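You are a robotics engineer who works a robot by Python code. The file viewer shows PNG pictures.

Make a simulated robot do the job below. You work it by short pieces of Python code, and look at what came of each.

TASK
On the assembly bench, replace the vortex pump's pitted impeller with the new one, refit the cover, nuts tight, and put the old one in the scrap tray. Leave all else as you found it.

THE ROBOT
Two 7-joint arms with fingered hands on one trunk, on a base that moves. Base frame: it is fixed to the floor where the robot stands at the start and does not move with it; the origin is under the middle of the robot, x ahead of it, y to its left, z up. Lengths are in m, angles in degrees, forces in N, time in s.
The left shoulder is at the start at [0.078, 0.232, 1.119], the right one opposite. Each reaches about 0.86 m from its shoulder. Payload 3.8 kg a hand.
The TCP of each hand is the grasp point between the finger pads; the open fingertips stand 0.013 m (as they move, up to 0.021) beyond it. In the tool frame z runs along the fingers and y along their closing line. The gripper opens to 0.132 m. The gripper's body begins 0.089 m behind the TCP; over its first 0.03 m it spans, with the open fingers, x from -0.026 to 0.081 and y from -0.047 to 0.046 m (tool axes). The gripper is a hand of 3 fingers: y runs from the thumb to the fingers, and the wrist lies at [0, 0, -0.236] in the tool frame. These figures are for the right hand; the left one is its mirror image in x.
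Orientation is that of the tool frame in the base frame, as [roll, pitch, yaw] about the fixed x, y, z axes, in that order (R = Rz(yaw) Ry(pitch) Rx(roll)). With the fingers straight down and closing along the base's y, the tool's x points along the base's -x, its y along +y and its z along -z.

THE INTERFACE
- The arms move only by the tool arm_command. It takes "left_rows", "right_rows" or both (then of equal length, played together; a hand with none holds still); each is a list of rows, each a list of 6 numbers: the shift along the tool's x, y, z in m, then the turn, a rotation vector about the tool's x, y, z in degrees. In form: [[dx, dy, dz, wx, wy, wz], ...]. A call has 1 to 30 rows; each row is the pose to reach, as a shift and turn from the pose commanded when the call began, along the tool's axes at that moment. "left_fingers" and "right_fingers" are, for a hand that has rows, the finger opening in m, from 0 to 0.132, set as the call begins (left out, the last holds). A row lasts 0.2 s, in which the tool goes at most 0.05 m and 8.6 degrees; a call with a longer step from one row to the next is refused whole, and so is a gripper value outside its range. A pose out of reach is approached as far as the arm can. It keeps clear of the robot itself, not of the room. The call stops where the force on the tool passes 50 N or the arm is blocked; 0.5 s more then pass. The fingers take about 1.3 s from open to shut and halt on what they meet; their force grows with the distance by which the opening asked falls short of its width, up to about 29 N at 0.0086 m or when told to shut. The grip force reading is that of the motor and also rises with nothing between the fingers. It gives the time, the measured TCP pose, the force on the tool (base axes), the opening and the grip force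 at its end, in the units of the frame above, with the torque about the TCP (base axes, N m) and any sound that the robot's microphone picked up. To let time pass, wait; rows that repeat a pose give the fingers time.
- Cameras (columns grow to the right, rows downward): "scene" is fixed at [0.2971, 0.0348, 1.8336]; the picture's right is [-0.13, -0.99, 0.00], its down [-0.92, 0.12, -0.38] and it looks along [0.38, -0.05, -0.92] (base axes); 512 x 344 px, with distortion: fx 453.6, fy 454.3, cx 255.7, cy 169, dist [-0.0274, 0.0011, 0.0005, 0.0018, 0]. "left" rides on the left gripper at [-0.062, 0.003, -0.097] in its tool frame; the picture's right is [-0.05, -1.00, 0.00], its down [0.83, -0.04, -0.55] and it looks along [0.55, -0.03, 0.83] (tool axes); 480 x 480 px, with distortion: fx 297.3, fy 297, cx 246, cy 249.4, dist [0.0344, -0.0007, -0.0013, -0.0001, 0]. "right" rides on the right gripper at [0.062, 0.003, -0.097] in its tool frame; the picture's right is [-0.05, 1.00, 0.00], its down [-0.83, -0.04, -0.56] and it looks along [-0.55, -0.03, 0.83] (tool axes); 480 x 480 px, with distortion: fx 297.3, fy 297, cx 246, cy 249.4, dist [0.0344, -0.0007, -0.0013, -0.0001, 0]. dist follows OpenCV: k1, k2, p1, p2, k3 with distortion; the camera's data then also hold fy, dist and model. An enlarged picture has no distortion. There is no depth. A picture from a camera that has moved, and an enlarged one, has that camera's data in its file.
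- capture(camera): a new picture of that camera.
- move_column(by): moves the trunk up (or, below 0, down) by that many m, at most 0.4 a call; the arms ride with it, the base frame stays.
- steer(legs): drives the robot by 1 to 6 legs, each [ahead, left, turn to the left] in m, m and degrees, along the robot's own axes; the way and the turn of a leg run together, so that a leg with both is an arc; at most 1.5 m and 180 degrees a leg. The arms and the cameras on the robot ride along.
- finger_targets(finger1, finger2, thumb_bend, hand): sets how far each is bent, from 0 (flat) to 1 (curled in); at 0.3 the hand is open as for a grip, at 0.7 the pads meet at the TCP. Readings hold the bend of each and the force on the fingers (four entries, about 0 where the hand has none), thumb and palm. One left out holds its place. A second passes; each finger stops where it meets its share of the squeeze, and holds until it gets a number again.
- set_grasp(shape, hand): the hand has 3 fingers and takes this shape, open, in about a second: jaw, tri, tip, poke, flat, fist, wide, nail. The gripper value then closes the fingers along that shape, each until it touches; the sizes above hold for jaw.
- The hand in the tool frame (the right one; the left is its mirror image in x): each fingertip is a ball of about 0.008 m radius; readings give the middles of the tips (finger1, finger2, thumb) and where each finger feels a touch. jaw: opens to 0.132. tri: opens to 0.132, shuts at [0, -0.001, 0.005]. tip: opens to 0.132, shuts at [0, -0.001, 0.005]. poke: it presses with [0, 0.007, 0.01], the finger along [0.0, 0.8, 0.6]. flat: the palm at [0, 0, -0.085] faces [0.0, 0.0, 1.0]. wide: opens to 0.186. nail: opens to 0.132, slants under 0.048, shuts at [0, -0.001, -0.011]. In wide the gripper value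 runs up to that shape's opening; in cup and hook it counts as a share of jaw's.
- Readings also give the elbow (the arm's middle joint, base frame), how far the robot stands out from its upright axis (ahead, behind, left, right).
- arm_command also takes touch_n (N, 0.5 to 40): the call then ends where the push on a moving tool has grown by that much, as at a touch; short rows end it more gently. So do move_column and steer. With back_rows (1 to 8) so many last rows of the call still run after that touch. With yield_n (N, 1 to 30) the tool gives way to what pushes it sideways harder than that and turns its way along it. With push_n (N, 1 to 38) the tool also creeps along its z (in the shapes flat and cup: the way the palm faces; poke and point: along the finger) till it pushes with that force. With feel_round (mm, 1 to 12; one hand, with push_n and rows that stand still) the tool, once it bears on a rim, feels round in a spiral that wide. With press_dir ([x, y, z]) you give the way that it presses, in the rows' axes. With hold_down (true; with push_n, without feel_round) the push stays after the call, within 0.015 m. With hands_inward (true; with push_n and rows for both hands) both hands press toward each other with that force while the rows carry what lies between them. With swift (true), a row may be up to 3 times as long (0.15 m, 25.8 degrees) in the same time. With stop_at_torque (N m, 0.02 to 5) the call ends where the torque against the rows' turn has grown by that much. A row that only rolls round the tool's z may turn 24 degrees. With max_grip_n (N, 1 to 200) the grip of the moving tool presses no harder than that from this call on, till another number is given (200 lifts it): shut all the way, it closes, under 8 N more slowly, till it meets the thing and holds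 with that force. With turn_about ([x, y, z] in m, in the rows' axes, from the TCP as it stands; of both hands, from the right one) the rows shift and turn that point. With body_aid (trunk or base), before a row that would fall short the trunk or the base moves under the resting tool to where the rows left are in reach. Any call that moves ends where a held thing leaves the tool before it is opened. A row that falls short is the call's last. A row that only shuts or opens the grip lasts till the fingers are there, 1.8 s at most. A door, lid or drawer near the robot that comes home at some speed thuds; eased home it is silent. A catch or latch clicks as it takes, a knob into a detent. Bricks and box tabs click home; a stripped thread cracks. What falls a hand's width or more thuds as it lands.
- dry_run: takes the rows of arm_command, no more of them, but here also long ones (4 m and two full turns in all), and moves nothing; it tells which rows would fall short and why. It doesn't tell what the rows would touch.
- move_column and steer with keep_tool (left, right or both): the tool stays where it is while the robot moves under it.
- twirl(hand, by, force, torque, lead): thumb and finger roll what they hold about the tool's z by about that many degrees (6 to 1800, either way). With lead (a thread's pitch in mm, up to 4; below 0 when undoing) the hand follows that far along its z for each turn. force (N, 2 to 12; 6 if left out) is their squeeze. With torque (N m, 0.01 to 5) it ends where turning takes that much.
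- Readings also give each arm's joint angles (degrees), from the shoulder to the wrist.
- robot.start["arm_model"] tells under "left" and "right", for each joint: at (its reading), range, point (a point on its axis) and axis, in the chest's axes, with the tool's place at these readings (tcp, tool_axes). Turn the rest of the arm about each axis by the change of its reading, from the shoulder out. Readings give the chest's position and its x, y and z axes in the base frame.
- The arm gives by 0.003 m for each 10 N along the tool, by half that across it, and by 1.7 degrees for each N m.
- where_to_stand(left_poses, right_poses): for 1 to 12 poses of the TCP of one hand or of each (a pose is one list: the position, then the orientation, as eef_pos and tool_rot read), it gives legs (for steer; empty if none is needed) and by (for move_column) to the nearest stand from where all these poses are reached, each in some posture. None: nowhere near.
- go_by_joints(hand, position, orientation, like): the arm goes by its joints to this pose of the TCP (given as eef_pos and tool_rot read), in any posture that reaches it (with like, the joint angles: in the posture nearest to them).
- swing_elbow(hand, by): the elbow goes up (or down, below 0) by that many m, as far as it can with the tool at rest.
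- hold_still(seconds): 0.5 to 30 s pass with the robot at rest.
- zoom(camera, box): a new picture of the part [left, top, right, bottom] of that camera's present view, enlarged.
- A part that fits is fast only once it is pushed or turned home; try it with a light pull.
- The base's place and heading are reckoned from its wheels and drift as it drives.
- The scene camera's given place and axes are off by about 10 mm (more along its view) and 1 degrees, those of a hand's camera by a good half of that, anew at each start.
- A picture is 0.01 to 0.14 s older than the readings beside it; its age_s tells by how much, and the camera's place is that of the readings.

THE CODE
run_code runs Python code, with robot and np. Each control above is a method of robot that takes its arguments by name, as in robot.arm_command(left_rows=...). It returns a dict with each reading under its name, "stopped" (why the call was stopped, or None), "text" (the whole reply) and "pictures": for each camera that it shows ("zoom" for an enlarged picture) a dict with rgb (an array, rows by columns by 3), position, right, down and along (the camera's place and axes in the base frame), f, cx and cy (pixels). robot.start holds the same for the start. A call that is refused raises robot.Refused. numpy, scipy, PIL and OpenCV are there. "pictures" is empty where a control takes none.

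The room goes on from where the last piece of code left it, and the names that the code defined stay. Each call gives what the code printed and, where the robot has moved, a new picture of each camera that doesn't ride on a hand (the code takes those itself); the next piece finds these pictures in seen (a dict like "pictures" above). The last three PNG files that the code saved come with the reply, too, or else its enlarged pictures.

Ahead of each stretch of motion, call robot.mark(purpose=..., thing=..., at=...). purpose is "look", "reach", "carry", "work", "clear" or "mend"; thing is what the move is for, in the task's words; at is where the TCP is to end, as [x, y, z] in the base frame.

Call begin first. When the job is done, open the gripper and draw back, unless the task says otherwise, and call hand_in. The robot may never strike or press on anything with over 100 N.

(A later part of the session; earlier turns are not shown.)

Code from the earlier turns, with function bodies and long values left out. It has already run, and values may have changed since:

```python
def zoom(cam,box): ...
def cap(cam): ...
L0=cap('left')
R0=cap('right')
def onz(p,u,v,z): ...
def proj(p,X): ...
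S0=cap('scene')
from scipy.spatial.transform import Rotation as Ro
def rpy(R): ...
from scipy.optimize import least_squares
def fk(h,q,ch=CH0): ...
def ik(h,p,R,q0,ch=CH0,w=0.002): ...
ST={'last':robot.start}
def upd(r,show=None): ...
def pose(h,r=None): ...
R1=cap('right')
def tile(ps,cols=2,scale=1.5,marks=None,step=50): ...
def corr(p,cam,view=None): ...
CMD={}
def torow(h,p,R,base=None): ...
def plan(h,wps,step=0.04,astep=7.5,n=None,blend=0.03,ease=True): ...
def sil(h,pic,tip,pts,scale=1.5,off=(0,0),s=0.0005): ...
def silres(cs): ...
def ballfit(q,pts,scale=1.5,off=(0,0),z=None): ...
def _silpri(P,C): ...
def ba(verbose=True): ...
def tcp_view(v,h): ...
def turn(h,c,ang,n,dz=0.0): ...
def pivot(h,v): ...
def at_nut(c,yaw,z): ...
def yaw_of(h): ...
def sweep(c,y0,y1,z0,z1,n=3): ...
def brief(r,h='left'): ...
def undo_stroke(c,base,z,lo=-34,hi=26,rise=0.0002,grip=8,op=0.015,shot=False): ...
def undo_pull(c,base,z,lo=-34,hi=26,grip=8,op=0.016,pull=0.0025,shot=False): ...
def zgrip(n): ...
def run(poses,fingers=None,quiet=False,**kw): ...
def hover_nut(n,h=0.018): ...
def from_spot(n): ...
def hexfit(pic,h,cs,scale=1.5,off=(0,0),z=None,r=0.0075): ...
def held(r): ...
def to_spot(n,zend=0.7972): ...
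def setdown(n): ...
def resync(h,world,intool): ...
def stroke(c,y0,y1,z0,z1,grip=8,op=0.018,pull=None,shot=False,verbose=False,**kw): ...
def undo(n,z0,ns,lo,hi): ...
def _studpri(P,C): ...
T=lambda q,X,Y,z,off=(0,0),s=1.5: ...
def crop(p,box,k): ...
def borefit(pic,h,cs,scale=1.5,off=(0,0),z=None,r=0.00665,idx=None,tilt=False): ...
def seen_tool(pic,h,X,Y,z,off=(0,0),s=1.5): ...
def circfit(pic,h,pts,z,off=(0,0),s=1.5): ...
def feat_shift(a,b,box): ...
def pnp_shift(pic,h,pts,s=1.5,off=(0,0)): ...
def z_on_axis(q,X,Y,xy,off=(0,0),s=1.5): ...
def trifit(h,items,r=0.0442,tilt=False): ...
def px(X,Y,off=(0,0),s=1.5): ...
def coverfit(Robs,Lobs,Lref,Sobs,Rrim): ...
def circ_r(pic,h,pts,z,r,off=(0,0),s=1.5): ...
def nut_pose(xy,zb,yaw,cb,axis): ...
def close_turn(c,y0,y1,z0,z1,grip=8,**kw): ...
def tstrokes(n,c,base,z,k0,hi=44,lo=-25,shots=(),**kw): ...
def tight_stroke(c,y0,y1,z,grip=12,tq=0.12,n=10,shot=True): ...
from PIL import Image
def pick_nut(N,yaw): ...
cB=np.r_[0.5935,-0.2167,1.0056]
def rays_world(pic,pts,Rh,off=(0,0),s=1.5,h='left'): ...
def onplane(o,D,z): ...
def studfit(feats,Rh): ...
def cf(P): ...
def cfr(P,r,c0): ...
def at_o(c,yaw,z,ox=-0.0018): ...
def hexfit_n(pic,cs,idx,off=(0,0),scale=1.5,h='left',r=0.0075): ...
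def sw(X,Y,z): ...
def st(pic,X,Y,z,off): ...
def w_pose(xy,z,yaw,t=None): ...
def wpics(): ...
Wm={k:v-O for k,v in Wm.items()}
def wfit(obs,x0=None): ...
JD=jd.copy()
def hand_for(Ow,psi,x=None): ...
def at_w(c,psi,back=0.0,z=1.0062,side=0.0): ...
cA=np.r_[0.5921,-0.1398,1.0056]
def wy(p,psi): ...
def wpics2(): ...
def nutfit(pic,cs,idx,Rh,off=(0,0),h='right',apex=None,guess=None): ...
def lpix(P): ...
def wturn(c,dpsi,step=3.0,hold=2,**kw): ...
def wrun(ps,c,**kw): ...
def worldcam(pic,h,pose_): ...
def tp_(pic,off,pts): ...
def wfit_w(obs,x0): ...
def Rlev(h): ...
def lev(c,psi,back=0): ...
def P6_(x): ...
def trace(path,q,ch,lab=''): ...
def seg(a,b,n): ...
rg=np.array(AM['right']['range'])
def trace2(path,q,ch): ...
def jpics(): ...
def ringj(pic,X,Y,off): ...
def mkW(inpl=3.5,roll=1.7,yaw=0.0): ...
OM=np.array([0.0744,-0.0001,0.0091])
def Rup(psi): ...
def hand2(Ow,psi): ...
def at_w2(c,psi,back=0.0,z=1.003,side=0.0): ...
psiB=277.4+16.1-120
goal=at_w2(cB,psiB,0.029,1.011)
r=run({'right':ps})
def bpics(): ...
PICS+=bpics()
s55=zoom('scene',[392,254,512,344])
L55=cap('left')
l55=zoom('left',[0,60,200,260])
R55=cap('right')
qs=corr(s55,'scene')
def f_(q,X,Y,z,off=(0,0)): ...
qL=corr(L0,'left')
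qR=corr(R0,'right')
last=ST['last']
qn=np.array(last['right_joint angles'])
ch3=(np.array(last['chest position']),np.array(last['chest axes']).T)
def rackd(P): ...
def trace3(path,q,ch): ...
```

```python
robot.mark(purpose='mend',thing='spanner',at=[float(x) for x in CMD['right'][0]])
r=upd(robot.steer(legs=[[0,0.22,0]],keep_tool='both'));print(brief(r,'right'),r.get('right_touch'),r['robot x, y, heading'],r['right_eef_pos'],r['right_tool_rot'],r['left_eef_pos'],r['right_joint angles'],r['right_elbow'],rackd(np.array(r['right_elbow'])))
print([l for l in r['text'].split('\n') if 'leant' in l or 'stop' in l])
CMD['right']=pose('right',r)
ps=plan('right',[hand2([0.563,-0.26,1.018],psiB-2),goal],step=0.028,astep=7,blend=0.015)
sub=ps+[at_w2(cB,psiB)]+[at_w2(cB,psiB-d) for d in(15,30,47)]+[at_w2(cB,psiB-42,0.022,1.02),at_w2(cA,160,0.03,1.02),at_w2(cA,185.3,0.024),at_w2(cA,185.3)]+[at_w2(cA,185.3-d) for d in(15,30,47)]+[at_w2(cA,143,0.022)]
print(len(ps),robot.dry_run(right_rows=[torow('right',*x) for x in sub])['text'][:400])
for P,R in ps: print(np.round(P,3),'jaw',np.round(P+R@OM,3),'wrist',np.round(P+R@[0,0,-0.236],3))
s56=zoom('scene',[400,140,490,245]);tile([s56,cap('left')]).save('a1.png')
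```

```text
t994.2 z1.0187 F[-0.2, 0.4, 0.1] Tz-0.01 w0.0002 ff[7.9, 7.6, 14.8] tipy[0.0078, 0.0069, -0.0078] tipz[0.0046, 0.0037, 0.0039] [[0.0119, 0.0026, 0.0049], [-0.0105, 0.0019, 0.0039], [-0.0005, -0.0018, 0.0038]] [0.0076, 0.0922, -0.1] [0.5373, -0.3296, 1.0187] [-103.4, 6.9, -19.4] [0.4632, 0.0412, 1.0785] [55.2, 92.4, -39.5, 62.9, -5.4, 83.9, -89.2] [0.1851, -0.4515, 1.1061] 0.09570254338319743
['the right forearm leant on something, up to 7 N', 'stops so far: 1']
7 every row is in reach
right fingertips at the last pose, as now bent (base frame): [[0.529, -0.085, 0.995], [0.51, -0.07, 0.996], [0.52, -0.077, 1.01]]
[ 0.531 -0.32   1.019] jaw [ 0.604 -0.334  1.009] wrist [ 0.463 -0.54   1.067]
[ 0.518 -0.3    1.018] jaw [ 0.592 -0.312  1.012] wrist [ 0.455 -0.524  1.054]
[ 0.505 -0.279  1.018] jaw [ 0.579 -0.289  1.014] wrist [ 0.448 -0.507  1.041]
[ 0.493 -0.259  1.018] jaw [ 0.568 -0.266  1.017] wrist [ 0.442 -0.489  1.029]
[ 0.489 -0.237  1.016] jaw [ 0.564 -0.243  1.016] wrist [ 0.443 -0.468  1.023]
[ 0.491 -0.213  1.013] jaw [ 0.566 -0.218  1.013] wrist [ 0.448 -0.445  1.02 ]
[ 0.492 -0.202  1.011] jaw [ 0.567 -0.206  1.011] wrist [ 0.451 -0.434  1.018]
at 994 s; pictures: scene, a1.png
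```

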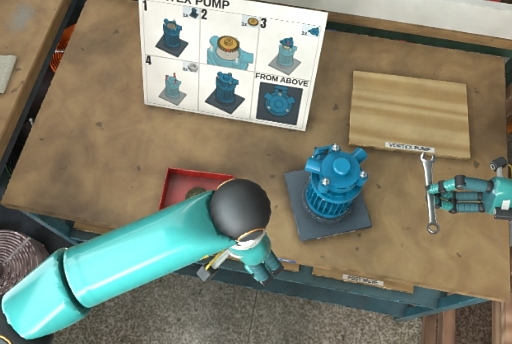

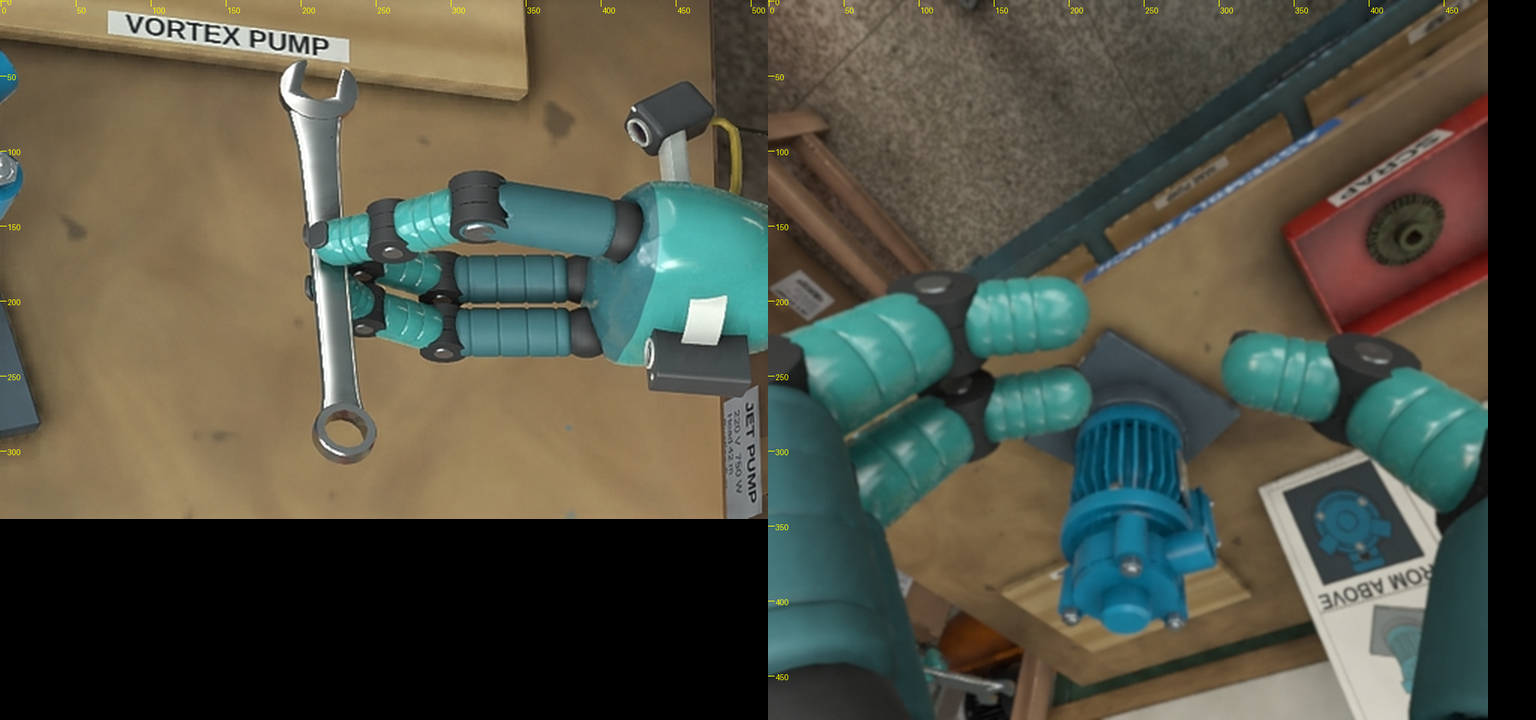

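```python
robot.mark(purpose='carry',thing='spanner',at=[float(x) for x in goal[0]])
r=run({'right':ps});print(brief(r,'right'),r.get('right_touch'),r['right_elbow'],rackd(np.array(r['right_elbow'])))
def bpics(): return [zoom('scene',[335,168,395,208]),zoom('left',[140,345,240,445]),zoom('right',[150,0,330,180])]
PICS.clear();PICS+=bpics()
tile(PICS).save('a1.png')
```

```text
t 996.0 stop None | p [ 0.4951 -0.2007  1.011 ] rot [-91.7, 0.0, -9.8] F [0.1, 0.1, -0.9] T [0.02, 0.01, -0.02] w 0.0002 g 15.8
['stops so far: 1']
t996.0 z1.0110 F[0.1, 0.1, -0.9] Tz-0.02 w0.0002 ff[7.8, 7.5, 14.9] tipy[0.0078, 0.0069, -0.0078] tipz[0.0046, 0.0037, 0.0039] [[0.0119, 0.0026, 0.0044], [-0.0103, 0.0022, 0.0042], [0.0002, -0.0016, 0.0039]] [0.167, -0.46, 1.0957] 0.08215317433081014
at 996 s; pictures: scene, a1.png
```

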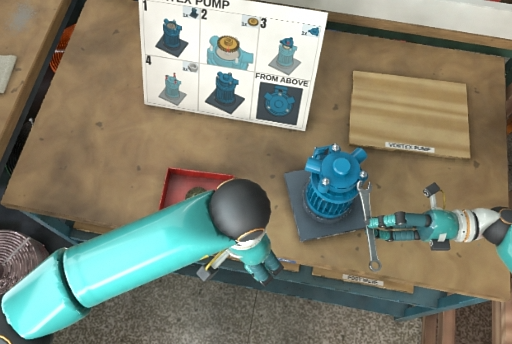

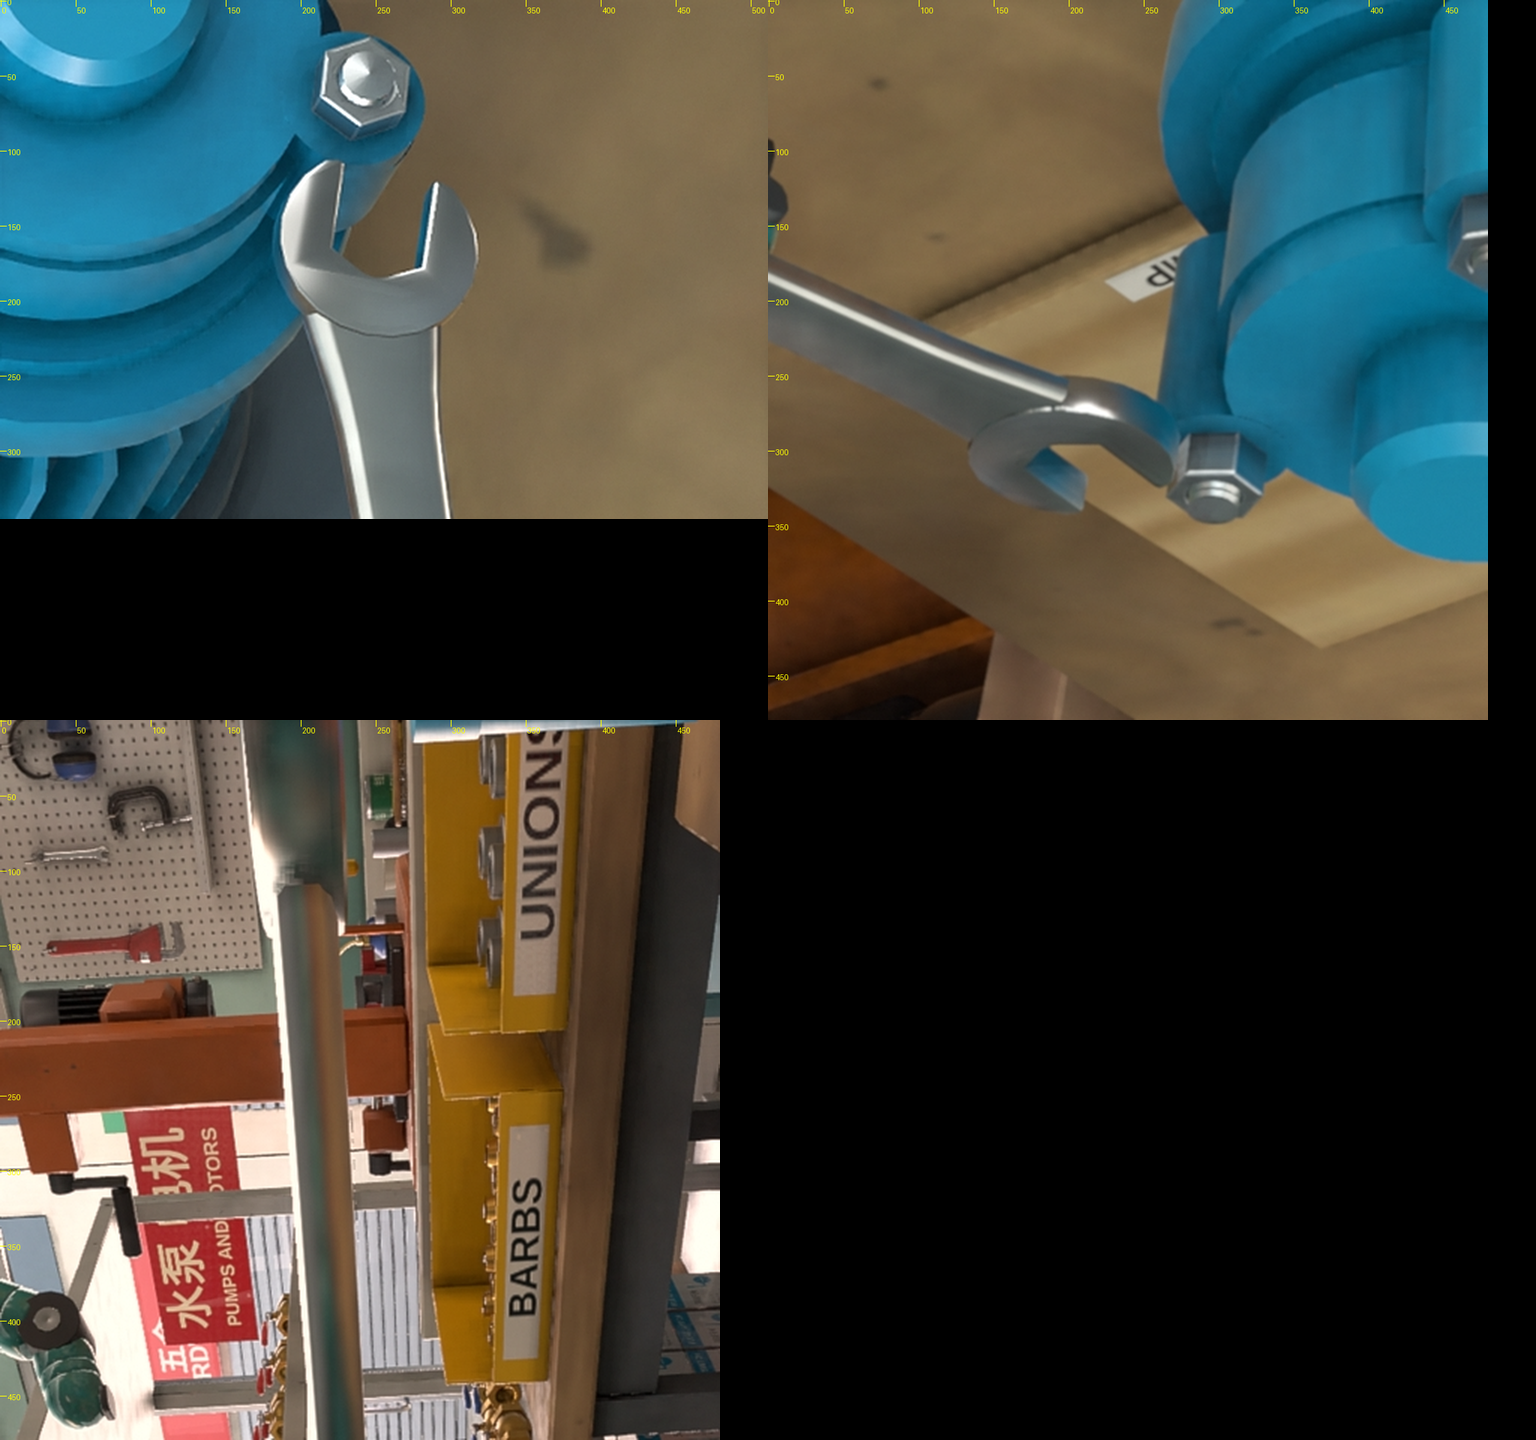

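```python
def anchor(pic,cam,off,c,pts):
    """camera turned a little so that the nut's top corners fall where seen; returns camera and corner direction"""
    q=corr(pic,cam);uv=tp_(None,off,pts);C=np.r_[c[:2],1.0056];best=None
    for a0 in np.radians([0,20,40]):
        def f(x):
            a=x[2]+np.arange(6)*np.pi/3;P=proj(q,C+np.c_[0.0075*np.cos(a),0.0075*np.sin(a),np.zeros(6)])+x[:2]
            return np.concatenate([P[np.argmin(np.linalg.norm(P-u_,axis=1))]-u_ for u_ in uv])
        c0=proj(q,np.array([C]))[0];ext=(uv.min(0)+uv.max(0))/2
        s=least_squares(f,np.r_[ext-c0,a0])
        if best is None or s.cost<best.cost: best=s
    q=dict(q);q['cx']+=best.x[0];q['cy']+=best.x[1]
    print(cam,'shift px',np.round(best.x[:2],1),'corner dir',round(np.degrees(best.x[2])%60,1),'err',round(np.abs(best.fun).max()*1.5,1));return q,np.degrees(best.x[2])%60
def jawfit(obs,psi,c):
    def f(x):
        R=Ro.from_rotvec(x[3:]).as_matrix()@Rup(psi);out=[]
        for q,off,d in obs:
            P=np.array([x[:3]+R@(Wm[k]+[0,0,0.00275]) for k in d]);out+=list((proj(q,P)-tp_(None,off,d.values())).ravel()*1.5)
        return np.r_[out,x[3:]/np.radians([1.5,1.5,3])*2]
    s=least_squares(f,np.r_[c[:2],1.005,0,0,0],x_scale=[1e-3]*3+[0.02]*3)
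    print('jaw centre',s.x[:3],'turned by',np.round(np.degrees(s.x[3:]),1),'err',round(np.abs(s.fun).max(),1));return s.x
qs,aS=anchor(PICS[0],'scene',(0,0),cB,[(372,37),(410,61),(407,106),(363,125),(321,96),(326,54)])
ql,aL=anchor(PICS[1],'left',(768,0),cB,[(1194,461),(1240,461),(1266,491),(1168,490),(1245,515)])
xj=jawfit([(qs,(0,0),dict(J2=(423,268),J3=(437,183),J0=(333,248),J1=(343,165))),(ql,(768,0),dict(J0=(1099,446),J1=(1165,487),J2=(1027,467),J3=(1081,511)))],psiB,cB)
print('commanded',pivot('right',OM))
```

```text
scene shift px [-4.6 -3. ] corner dir 42.6 err 2.7
left shift px [20.6 -7.5] corner dir 35.6 err 5.8
jaw centre [ 0.5665 -0.2101  1.0112] turned by [ 0.8 -0.5  1.2] err 6.9
commanded [ 0.5667 -0.2055  1.011 ]
at 996 s; pictures: none, as the robot has not moved
```

```python
print(CMD['right'], xj, OM, psiB, JD)
bpics()
```

```text
(array([ 0.4919, -0.2016,  1.0112]), array([[ 0.9848, -0.0052,  0.1736],
       [-0.1736, -0.0292,  0.9844],
       [ 0.    , -0.9996, -0.0297]])) [ 0.5665 -0.2101  1.0112  0.0135 -0.0088  0.0205] [ 0.0744 -0.0001  0.0091] 173.5 [-0.9605  0.2781  0.    ]
at 996 s; pictures: 1058_zoom.png, 1059_zoom.png, 1060_zoom.png
```

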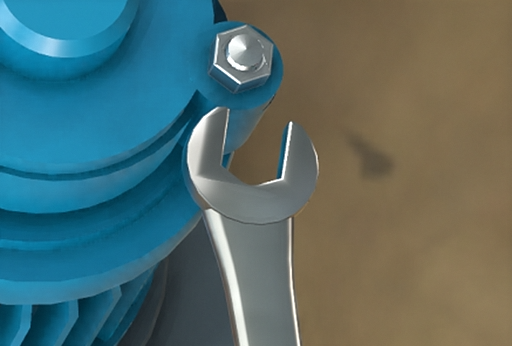

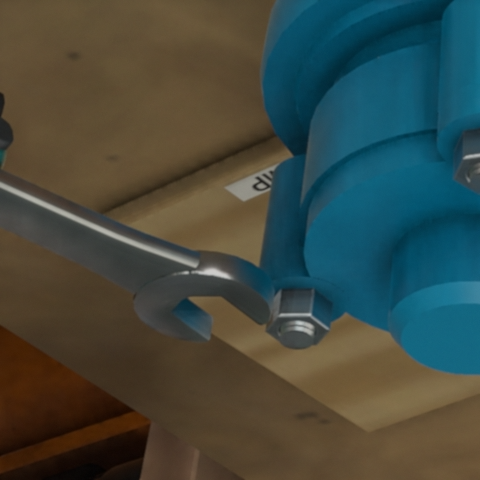

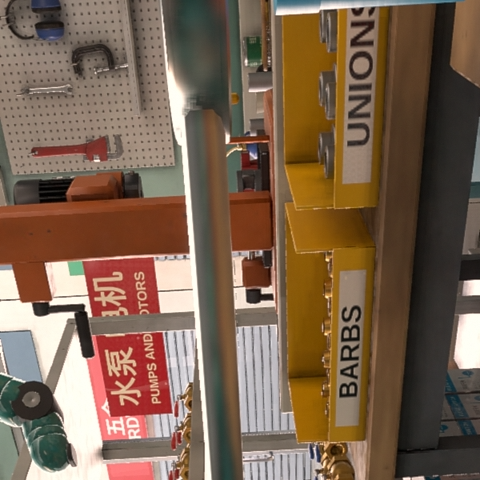

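```python
resync('right',xj[:3],OM)
psiB=172.5
goal=at_w2(cB,psiB,0.0155,1.003)
robot.mark(purpose='reach',thing='nut (with the spanner)',at=goal[0].round(4).tolist())
ps=plan('right',[at_w2(cB,psiB,0.022,1.0045),goal],step=0.006,blend=0.004)
r=wrun(ps,cB,touch_n=3)
P=[zoom('scene',[335,168,395,208]),zoom('left',[150,355,230,435])]
```

```text
resync by [-0.0003 -0.0045  0.0002]
yaw -11.1 torque about nut 0.100 F tool [ 0.1  1.4 -1. ] t997.3 z1.0021 F[-0.1, -1.0, -1.4] Tz0.01 w0.0001 ff[6.6, 6.4, 12.3] tipy[0.0063, 0.0063, -0.0071] tipz[0.0039, 0.0044, 0.0027] [[0.0116, 0.0015, 0.0036], [-0.0108, 0.0021, 0.004], [0.0006, -0.0025, 0.0037]] []
at 997 s; pictures: scene, 1062_zoom.png, 1063_zoom.png
```

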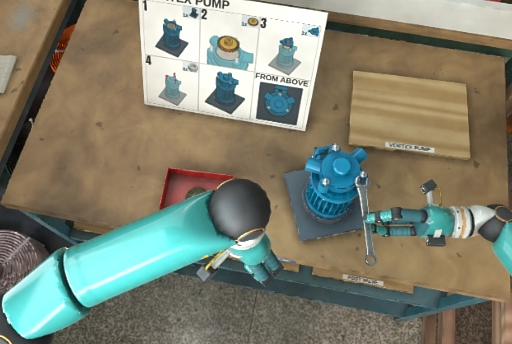

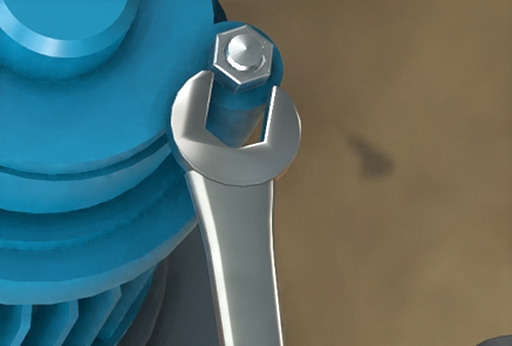

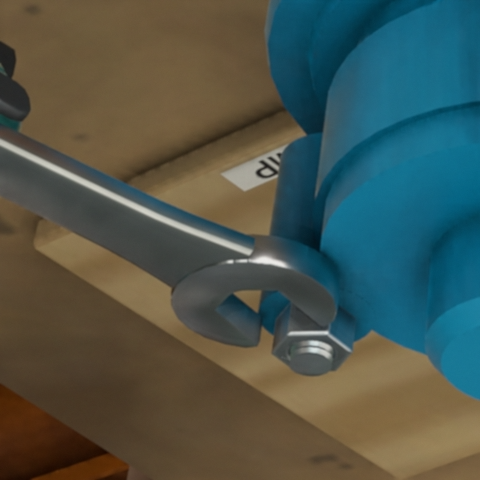

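```python
goal=at_w2(cB,psiB,0.0012,1.0035,0.0007)
robot.mark(purpose='reach',thing='nut (with the spanner)',at=goal[0].round(4).tolist())
ps=plan('right',[at_w2(cB,psiB,0.012,1.0035,0.0007),goal],step=0.003,blend=0.001)
r=wrun(ps,cB,touch_n=3)
P=[zoom('scene',[335,168,395,208]),zoom('left',[150,355,230,435])]
```

```text
yaw -11.0 torque about nut -0.081 F tool [-0.1  1.4  1.2] t998.9 z1.0029 F[0.1, 1.2, -1.4] Tz0.01 w0.0 ff[6.0, 6.0, 11.1] tipy[0.0052, 0.0037, -0.0059] tipz[0.0038, 0.003, 0.0032] [[0.0117, 0.0019, 0.0041], [-0.0103, 0.0007, 0.0035], [0.0004, -0.0025, 0.0033]] []
at 999 s; pictures: scene, 1066_zoom.png, 1067_zoom.png
```

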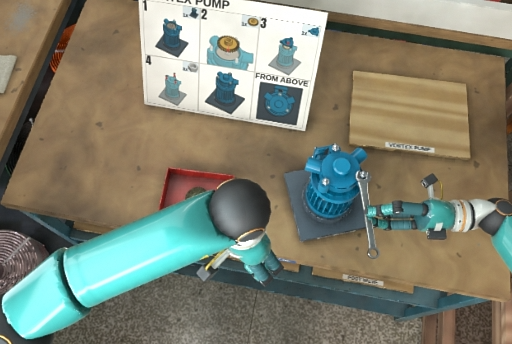

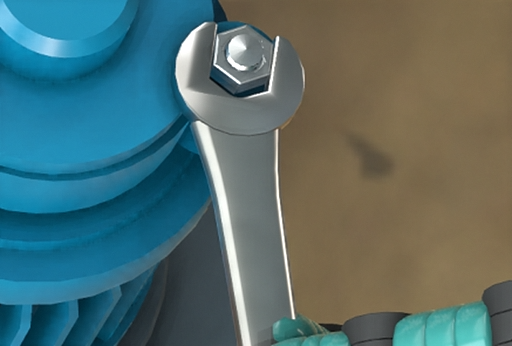

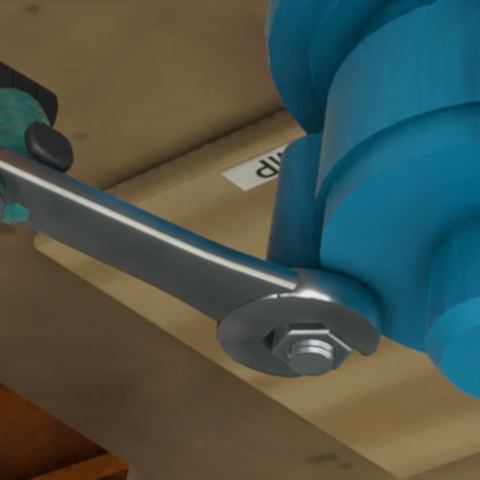

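```python
c3=np.r_[cB[:2],1.0]
ps=turn('right',c3,-36,12)
robot.mark(purpose='work',thing='nut (tighten with the spanner)',at=ps[-1][0].round(4).tolist())
r=wrun(ps+[ps[-1]]*2,cB,touch_n=10)
P=[zoom('scene',[335,168,395,208]),zoom('left',[150,355,230,435])]
```

```text
yaw -47.0 torque about nut 0.551 F tool [-2.6  0.  -6.4] t1001.8 z1.0026 F[-5.5, -1.9, 0.0] Tz0.09 w0.0 ff[6.2, 7.2, 13.1] tipy[0.0052, 0.0037, -0.0059] tipz[0.0038, 0.003, 0.0032] [[0.0111, 0.0006, 0.0044], [-0.0114, 0.0009, 0.0033], [-0.0002, -0.0028, 0.0035]] []
at 1002 s; pictures: scene, 1070_zoom.png, 1071_zoom.png
```

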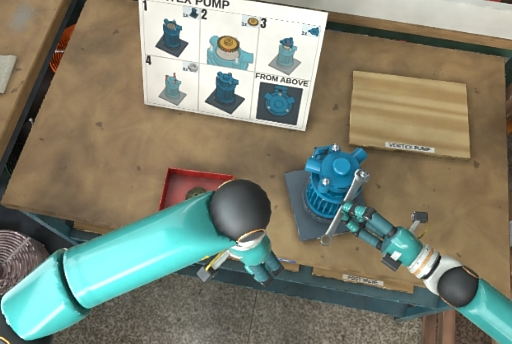

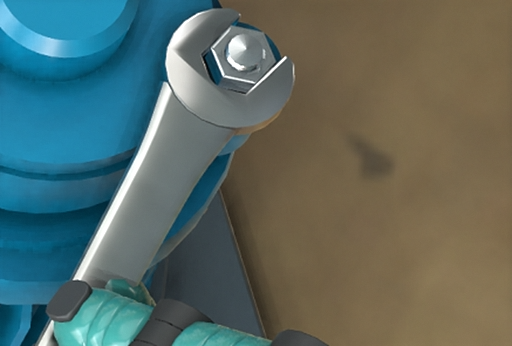

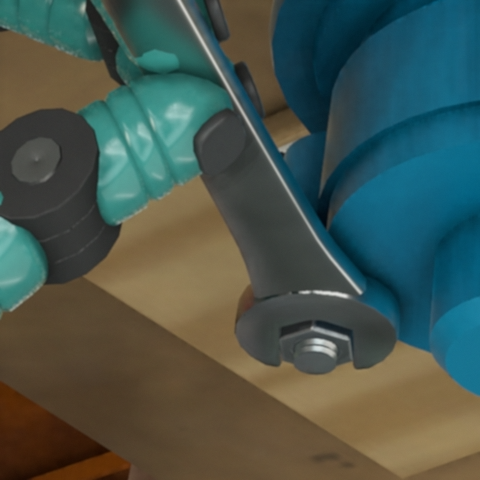

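```python
ps=turn('right',c3,-4,2)
r=wrun(ps+[ps[-1]]*2,cB,touch_n=6)
ps=turn('right',c3,7,2)
robot.mark(purpose='clear',thing='nut (ease the spanner)',at=ps[-1][0].round(4).tolist())
r=wrun(ps,cB)
P=[zoom('scene',[335,168,395,208]),zoom('left',[150,355,230,435]),zoom('scene',[305,165,350,195])]
```

```text
yaw -50.7 torque about nut 0.496 F tool [-2.3  0.6 -6.3] t1002.8 z1.0038 F[-7.1, -1.3, -1.1] Tz0.04 w0.0 ff[6.9, 7.0, 13.1] tipy[0.0052, 0.0051, -0.0059] tipz[0.0038, 0.003, 0.0032] [[0.0111, 0.0022, 0.0036], [-0.0106, 0.0003, 0.0033], [0.0, -0.0032, 0.0044]] []
yaw -44.0 torque about nut 0.014 F tool [-0.4 -0.1 -0.5] t1003.7 z1.0029 F[-0.6, -0.1, 0.1] Tz-0.02 w0.0 ff[6.8, 5.5, 11.7] tipy[0.0052, 0.0051, -0.0059] tipz[0.0038, 0.003, 0.0032] [[0.0109, 0.0019, 0.0036], [-0.0106, 0.0024, 0.0036], [-0.0008, -0.0015, 0.0035]] []
at 1004 s; pictures: scene, 1075_zoom.png, 1076_zoom.png, 1077_zoom.png
```

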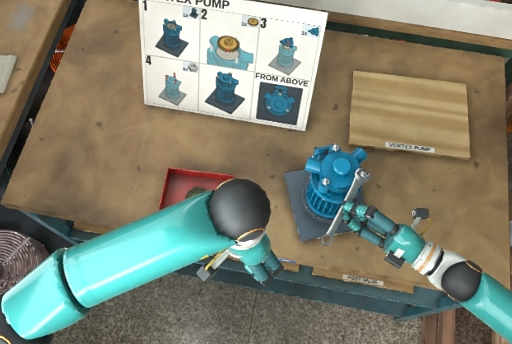

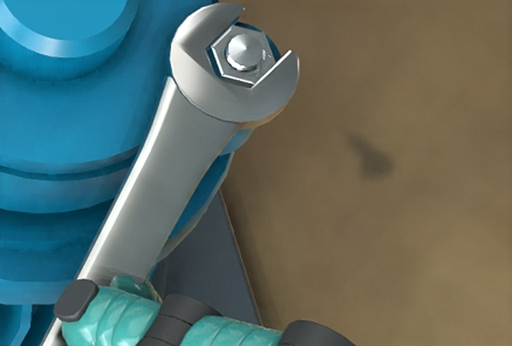

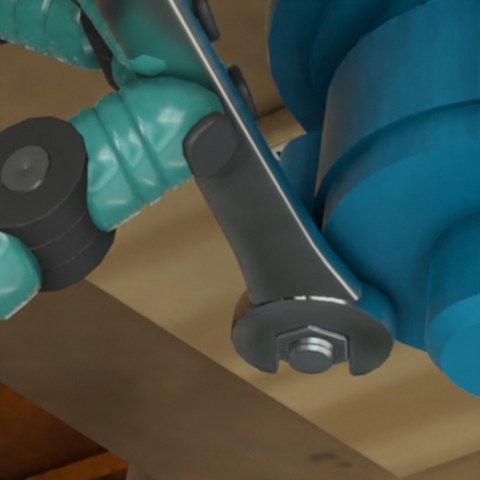

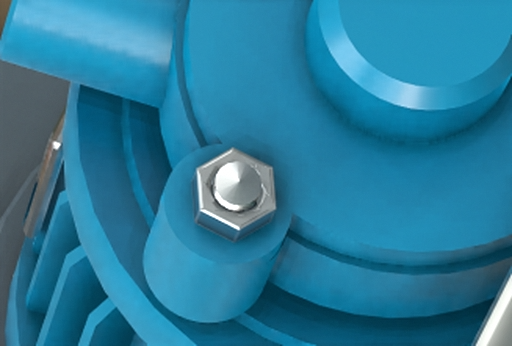

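```python
psi0=psiB-33
psiA=183.5
off=at_w2(cB,psi0,0.016,1.004,0.0007)
robot.mark(purpose='clear',thing='nut (spanner off)',at=off[0].round(4).tolist())
r=wrun(plan('right',[off],step=0.006),cB,touch_n=4)
if not r['stopped']:
    goal=at_w2(cA,psiA,0.021,1.008)
    robot.mark(purpose='reach',thing='nut (with the spanner)',at=goal[0].round(4).tolist())
    w1=at_w2(cB,psi0+4,0.025,1.014)
    w2=at_w2(cA,psiA-4,0.028,1.014,-0.006)
    ps=plan('right',[w1,w2,goal],step=0.015,astep=6,blend=0.006)
    r=wrun(ps,cA)
P=[zoom('scene',[300,163,360,203]),zoom('left',[195,330,295,430])]
```

```text
yaw -44.0 torque about nut 0.049 F tool [ 0.3  0.2 -0.6] t1004.9 z1.0032 F[-0.2, -0.7, -0.2] Tz-0.01 w0.0 ff[6.2, 5.2, 10.7] tipy[0.0036, 0.0051, -0.005] tipz[0.0039, 0.003, 0.0028] [[0.0109, 0.002, 0.005], [-0.0111, 0.0018, 0.0029], [0.0004, -0.002, 0.0029]] []
yaw 0.0 torque about nut 0.001 F tool [0.  0.3 0.1] t1007.2 z1.0068 F[0.0, 0.1, -0.3] Tz0.01 w0.0 ff[6.7, 5.8, 11.8] tipy[0.0036, 0.0051, -0.005] tipz[0.0039, 0.003, 0.0028] [[0.0109, 0.0028, 0.0044], [-0.0108, 0.0028, 0.0026], [-0.0007, -0.0018, 0.0031]] []
at 1007 s; pictures: scene, 1081_zoom.png, 1082_zoom.png
```

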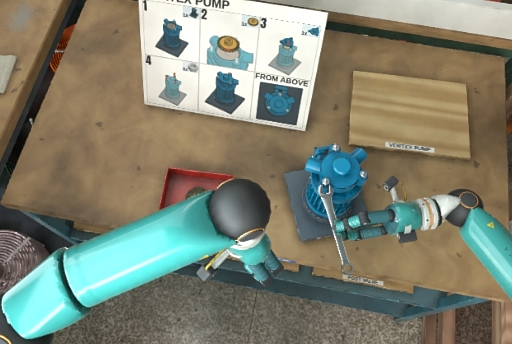

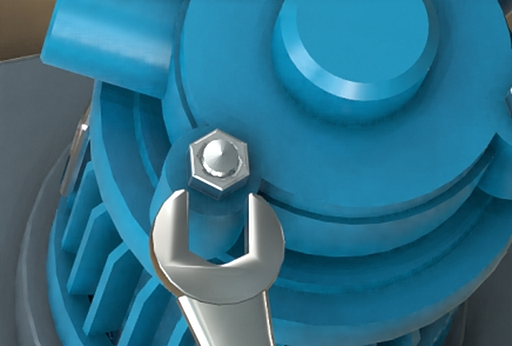

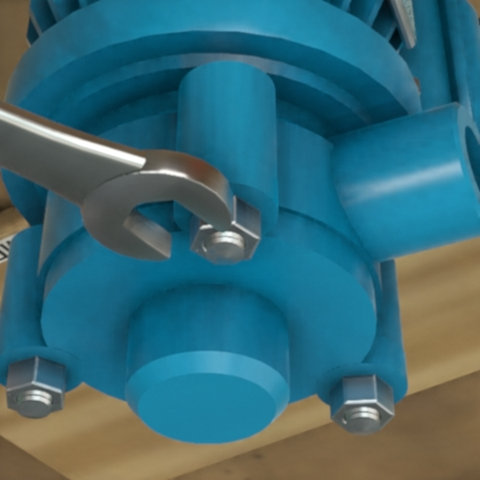

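```python
goal=at_w2(cA,psiA,0.0008,1.0037,-0.0007)
robot.mark(purpose='reach',thing='nut (with the spanner)',at=goal[0].round(4).tolist())
ps=plan('right',[at_w2(cA,psiA,0.016,1.0037,-0.0007),goal],step=0.004,blend=0.002)
r=wrun(ps,cA,touch_n=3)
P=[zoom('scene',[300,163,360,203]),zoom('left',[195,330,295,430])]
```

```text
yaw -0.4 torque about nut 0.011 F tool [ 4.6  0.1 -0.7] t1008.9 z1.0020 F[4.6, -0.7, -0.1] Tz-0.06 w0.0 ff[6.5, 6.3, 12.1] tipy[0.0036, 0.0051, -0.005] tipz[0.0039, 0.003, 0.0028] STOP stopped in row 6 (right hand): the force on the tool changed by as much as was asked; the commanded pose now lies on the row's line, as far along as the tool got [[0.0111, 0.0015, 0.0043], [-0.0114, 0.0027, 0.0031], [-0.0003, -0.0026, 0.0024]] []
at 1009 s; pictures: scene, 1085_zoom.png, 1086_zoom.png
```

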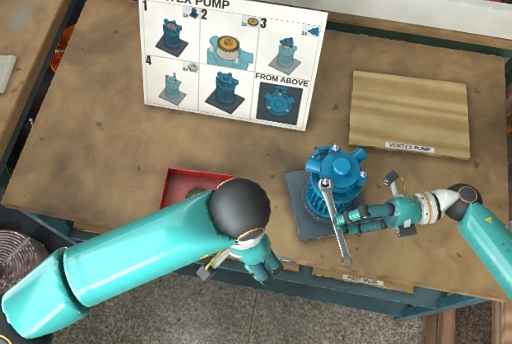

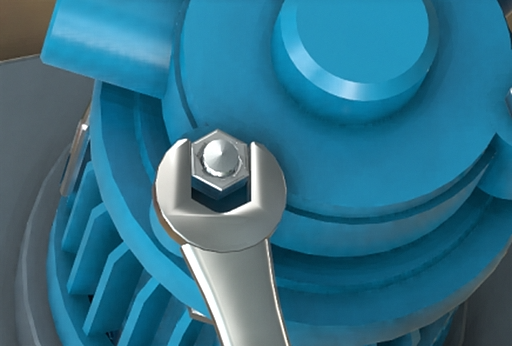

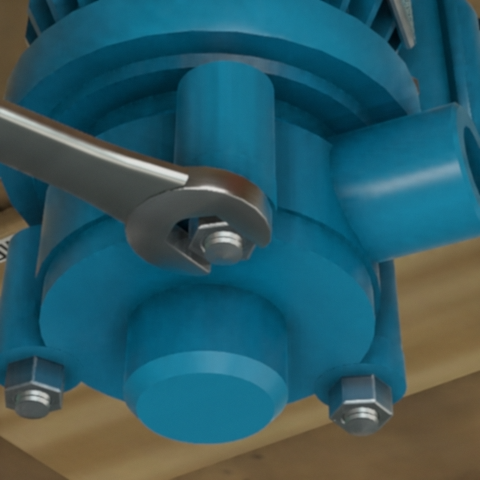

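```python
print(r['right_eef_pos'],r['right_tool_rot'],r['right_wrist_force'],r['right_ft_torque'])
print(goal[0],rpy(goal[1]),CMD['right'][0],rpy(CMD['right'][1]))
P=[zoom('scene',[312,172,340,196]),zoom('left',[215,355,265,405]),zoom('scene',[330,150,430,240])]
```

```text
[0.5106, -0.1429, 1.002] [-91.7, 0.0, -0.4] [4.6, -0.7, -0.1] [-0.04, -0.01, -0.06]
[ 0.5168 -0.1494  1.0039] [-91.7   0.    0. ] [ 0.5106 -0.1429  1.002 ] [-91.7   0.    0. ]
at 1009 s; pictures: 1088_zoom.png, 1089_zoom.png, 1090_zoom.png
```

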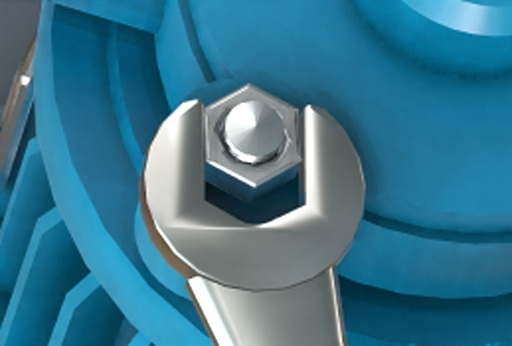

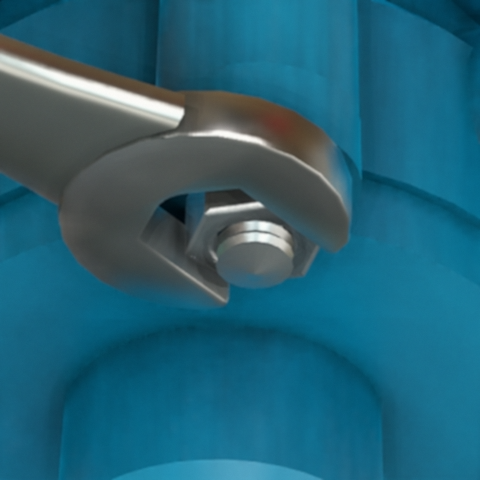

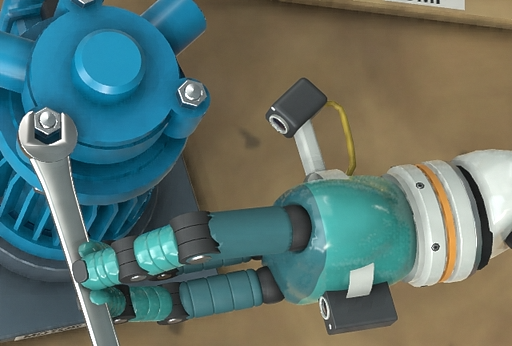

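```python
r=upd(robot.hold_still(seconds=0.6))
print(r['text'])
```

```text
time: 1009.5
left_eef_pos: [0.4657, 0.0414, 1.0793]
left_tool_rot: [-180.0, -0.2, -54.7]
left_wrist_force: [-0.2, 1.0, 0.6]
left_mean force: [0.02, 0.05, -0.14]
left_ft_torque: [-0.02, 0.01, -0.01]
left_grip_width: 0.0285
left_grasp_force: 0.1
left_shape: nail
left_bend: [0.66, 0.66, 0.49]
left_finger forces: [0.1, 0.1, 0.0, 0.0, 0.1, 0.0]
left_fingertips: [[-0.0124, 0.0226, -0.0109], [0.0121, 0.0232, -0.0115], [-0.001, -0.0251, -0.0122]]
left_joint angles: [140.7, 35.6, -82.3, 80.6, -61.1, 94.0, 111.3]
left_elbow: [0.366, 0.3225, 1.2801]
right_eef_pos: [0.5106, -0.1429, 1.0019]
right_tool_rot: [-91.7, 0.0, -0.4]
right_wrist_force: [3.8, 0.5, -1.0]
right_mean force: [3.92, -0.75, -0.7]
right_ft_torque: [-0.03, -0.03, 0.0]
right_grip_width: 0.0
right_grasp_force: 16.4
right_shape: jaw
right_bend: [0.72, 0.72, 0.71]
right_finger forces: [6.4, 6.3, 0.0, 0.1, 12.2, 0.0]
right_fingertips: [[0.0117, 0.0036, 0.0039], [-0.0117, 0.0051, 0.003], [0.0005, -0.005, 0.0028]]
right_touch: [[0.0107, 0.0018, 0.0031], [-0.0123, 0.0016, 0.0028], [0.0004, -0.0023, 0.0026]]
right_joint angles: [57.0, 80.8, -39.0, 84.8, -5.4, 73.0, -98.0]
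right_elbow: [0.2183, -0.4364, 1.0552]
trunk travel left (down, up): [-0.402, 0.079]
robot x, y, heading: [0.0076, 0.0923, -0.1]
stands out: [0.59, 0.28, 0.306, 0.591]
chest position: [0.0395, 0.0922, 1.1046]
chest axes: [[0.9169, 0.0011, -0.3991], [-0.0012, 1.0, 0.0], [0.3991, 0.0004, 0.9169]]
stops so far: 1
at 1010 s; pictures: scene
```

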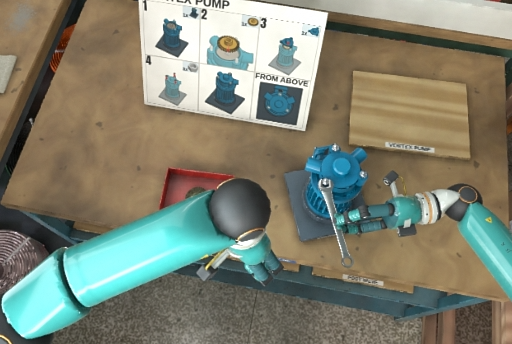

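```python
p,R=CMD['right']
CMD['right']=(p+np.array([-0.0003,-0.0055,0.001]),R)   # back into my picture-based frame
p,R=CMD['right']
jd=Rup(psiA+1)@JD
goal=(p+jd*0.0045+[0,0,0.0008],R)
robot.mark(purpose='reach',thing='nut (with the spanner)',at=goal[0].round(4).tolist())
ps=plan('right',[goal],step=0.0016,blend=0.0,ease=False)
r=wrun(ps+[ps[-1]]*2,cA,touch_n=11)
print(r['right_mean force'] if 'right_mean force' in r else None,r['right_eef_pos'])
P=[zoom('scene',[312,172,340,196]),zoom('left',[215,355,265,405])]
```

```text
yaw -0.1 torque about nut 0.056 F tool [-2.3  1.2 -0.7] t1010.7 z1.0034 F[-3.0, 0.3, -1.0] Tz0.02 w0.0 ff[7.1, 5.8, 11.9] tipy[0.0036, 0.0051, -0.005] tipz[0.0039, 0.003, 0.0028] [[0.0107, 0.0015, 0.0036], [-0.0114, 0.002, 0.0029], [-0.0003, -0.0018, 0.0029]] []
[-2.33, -0.75, -1.19] [0.5123, -0.1435, 1.0034]
at 1011 s; pictures: scene, 1094_zoom.png, 1095_zoom.png
```

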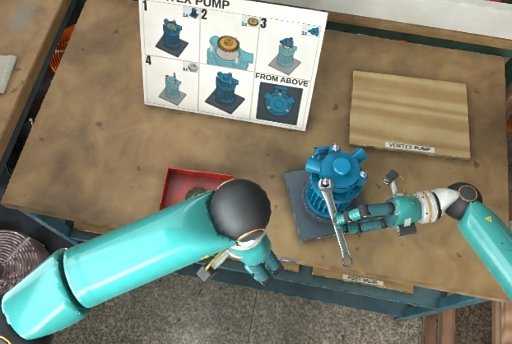

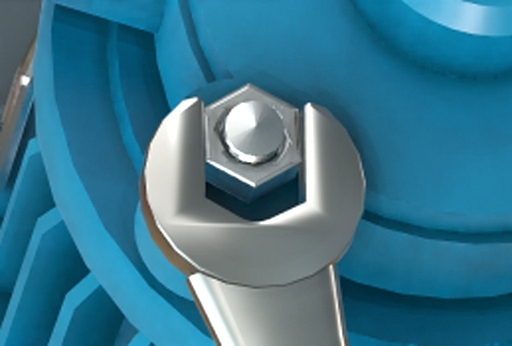

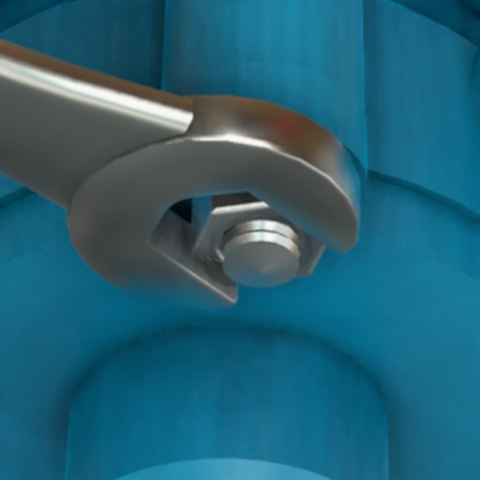

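```python
c3=np.r_[cA[:2],1.0]
ps=turn('right',c3,1.6,2)
p,R=ps[-1]
ps=[(ps[0][0],ps[0][1]),(p+jd*0.0008,R),(p+jd*0.0018,R),(p+jd*0.0028,R)]
r=wrun(ps+[ps[-1]]*2,cA,touch_n=9)
print(r['right_mean force'] if 'right_mean force' in r else None,r['right_eef_pos'],r['right_ft_torque'])
P=[zoom('scene',[312,172,340,196]),zoom('left',[215,355,265,405])]
```

```text
yaw 1.4 torque about nut 0.016 F tool [ 0.2  0.9 -0.3] t1012.2 z1.0033 F[-0.1, 0.3, -0.2] Tz-0.01 w0.0 ff[6.8, 5.9, 11.7] tipy[0.0036, 0.0051, -0.005] tipz[0.0039, 0.003, 0.0028] [[0.0119, 0.0018, 0.0043], [-0.0111, 0.0019, 0.0031], [-0.0007, -0.0022, 0.0029]] []
[0.21, -0.32, -0.85] [0.5174, -0.1474, 1.0033] [-0.02, 0.01, -0.01]
at 1012 s; pictures: scene, 1098_zoom.png, 1099_zoom.png
```

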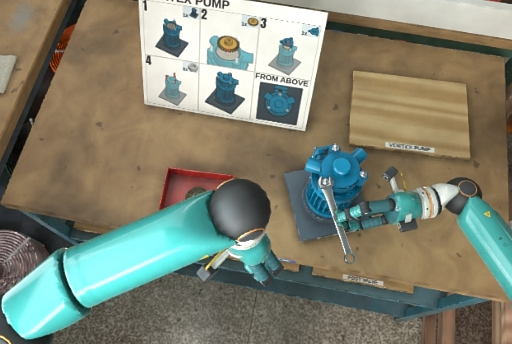

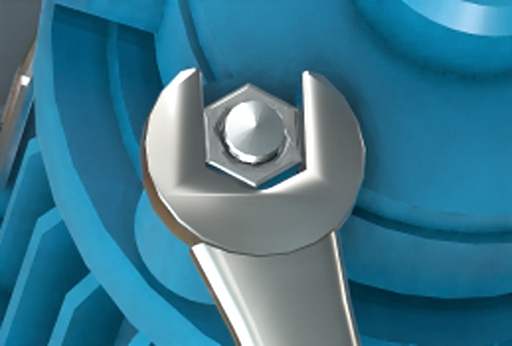

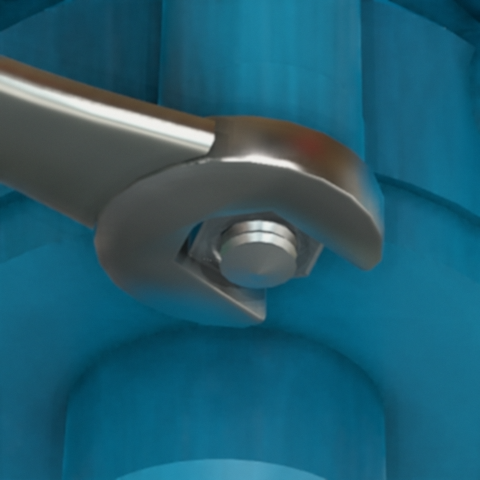

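```python
pv=pivot('right',OM);print(pv,cA)
c3=np.r_[cA[:2],1.0]
ps=turn('right',c3,-38,13)
ps=[(p+[0,0,-0.0006],R) for p,R in ps]
robot.mark(purpose='work',thing='nut (tighten with the spanner)',at=ps[-1][0].round(4).tolist())
r=wrun(ps+[ps[-1]]*3,cA,touch_n=10)
print(r.get('right_mean force'),r['right_ft_torque'])
P=[zoom('scene',[312,172,340,196]),zoom('left',[215,355,265,405])]
```

```text
[ 0.5919 -0.1409  1.0036] [ 0.5921 -0.1398  1.0056]
yaw -36.3 torque about nut 0.347 F tool [ 0.9  0.4 -4. ] t1015.6 z1.0021 F[-1.8, -4.4, -0.8] Tz0.04 w0.0 ff[6.3, 7.5, 13.5] tipy[0.0036, 0.0051, -0.005] tipz[0.0039, 0.003, 0.0028] [[0.0119, 0.0024, 0.0042], [-0.0124, 0.0019, 0.003], [0.0004, -0.0019, 0.0028]] []
[-1.6, -3.77, -0.32] [-0.03, -0.04, 0.04]
at 1016 s; pictures: scene, 1102_zoom.png, 1103_zoom.png
```

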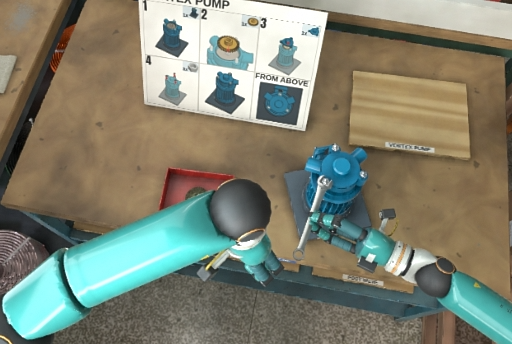

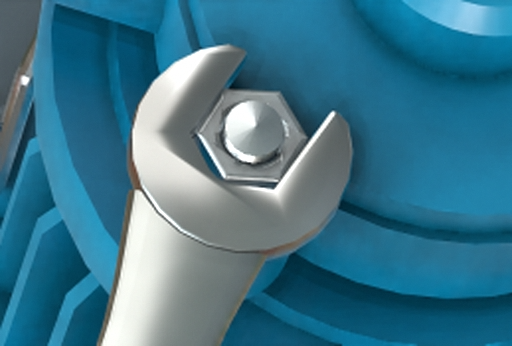

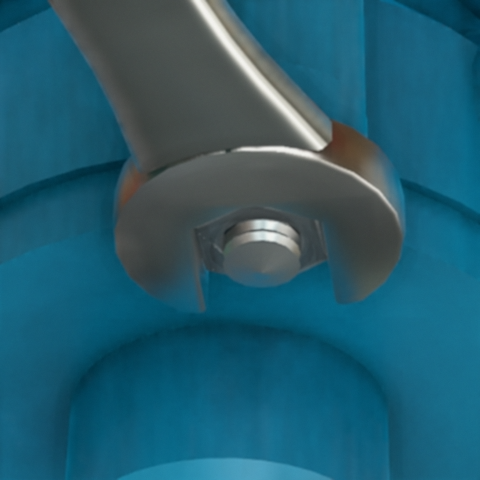

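```python
ps=turn('right',c3,-19,7)
robot.mark(purpose='work',thing='nut (tighten with the spanner)',at=ps[-1][0].round(4).tolist())
r=wrun(ps+[ps[-1]]*3,cA,touch_n=6)
print(r.get('right_mean force'),r['right_ft_torque'])
P=[zoom('scene',[312,172,340,196]),zoom('left',[215,355,265,405])]
```

```text
yaw -55.2 torque about nut 0.545 F tool [ 1.3  0.8 -6.4] t1017.8 z1.0031 F[-4.7, -5.4, -0.8] Tz0.05 w0.0 ff[7.3, 7.7, 14.4] tipy[0.0036, 0.0051, -0.005] tipz[0.0039, 0.003, 0.0028] [[0.0109, 0.0024, 0.0043], [-0.0125, 0.0023, 0.0029], [0.0007, -0.0013, 0.0033]] []
[-4.55, -4.75, -0.58] [-0.03, 0.0, 0.05]
at 1018 s; pictures: scene, 1106_zoom.png, 1107_zoom.png
```

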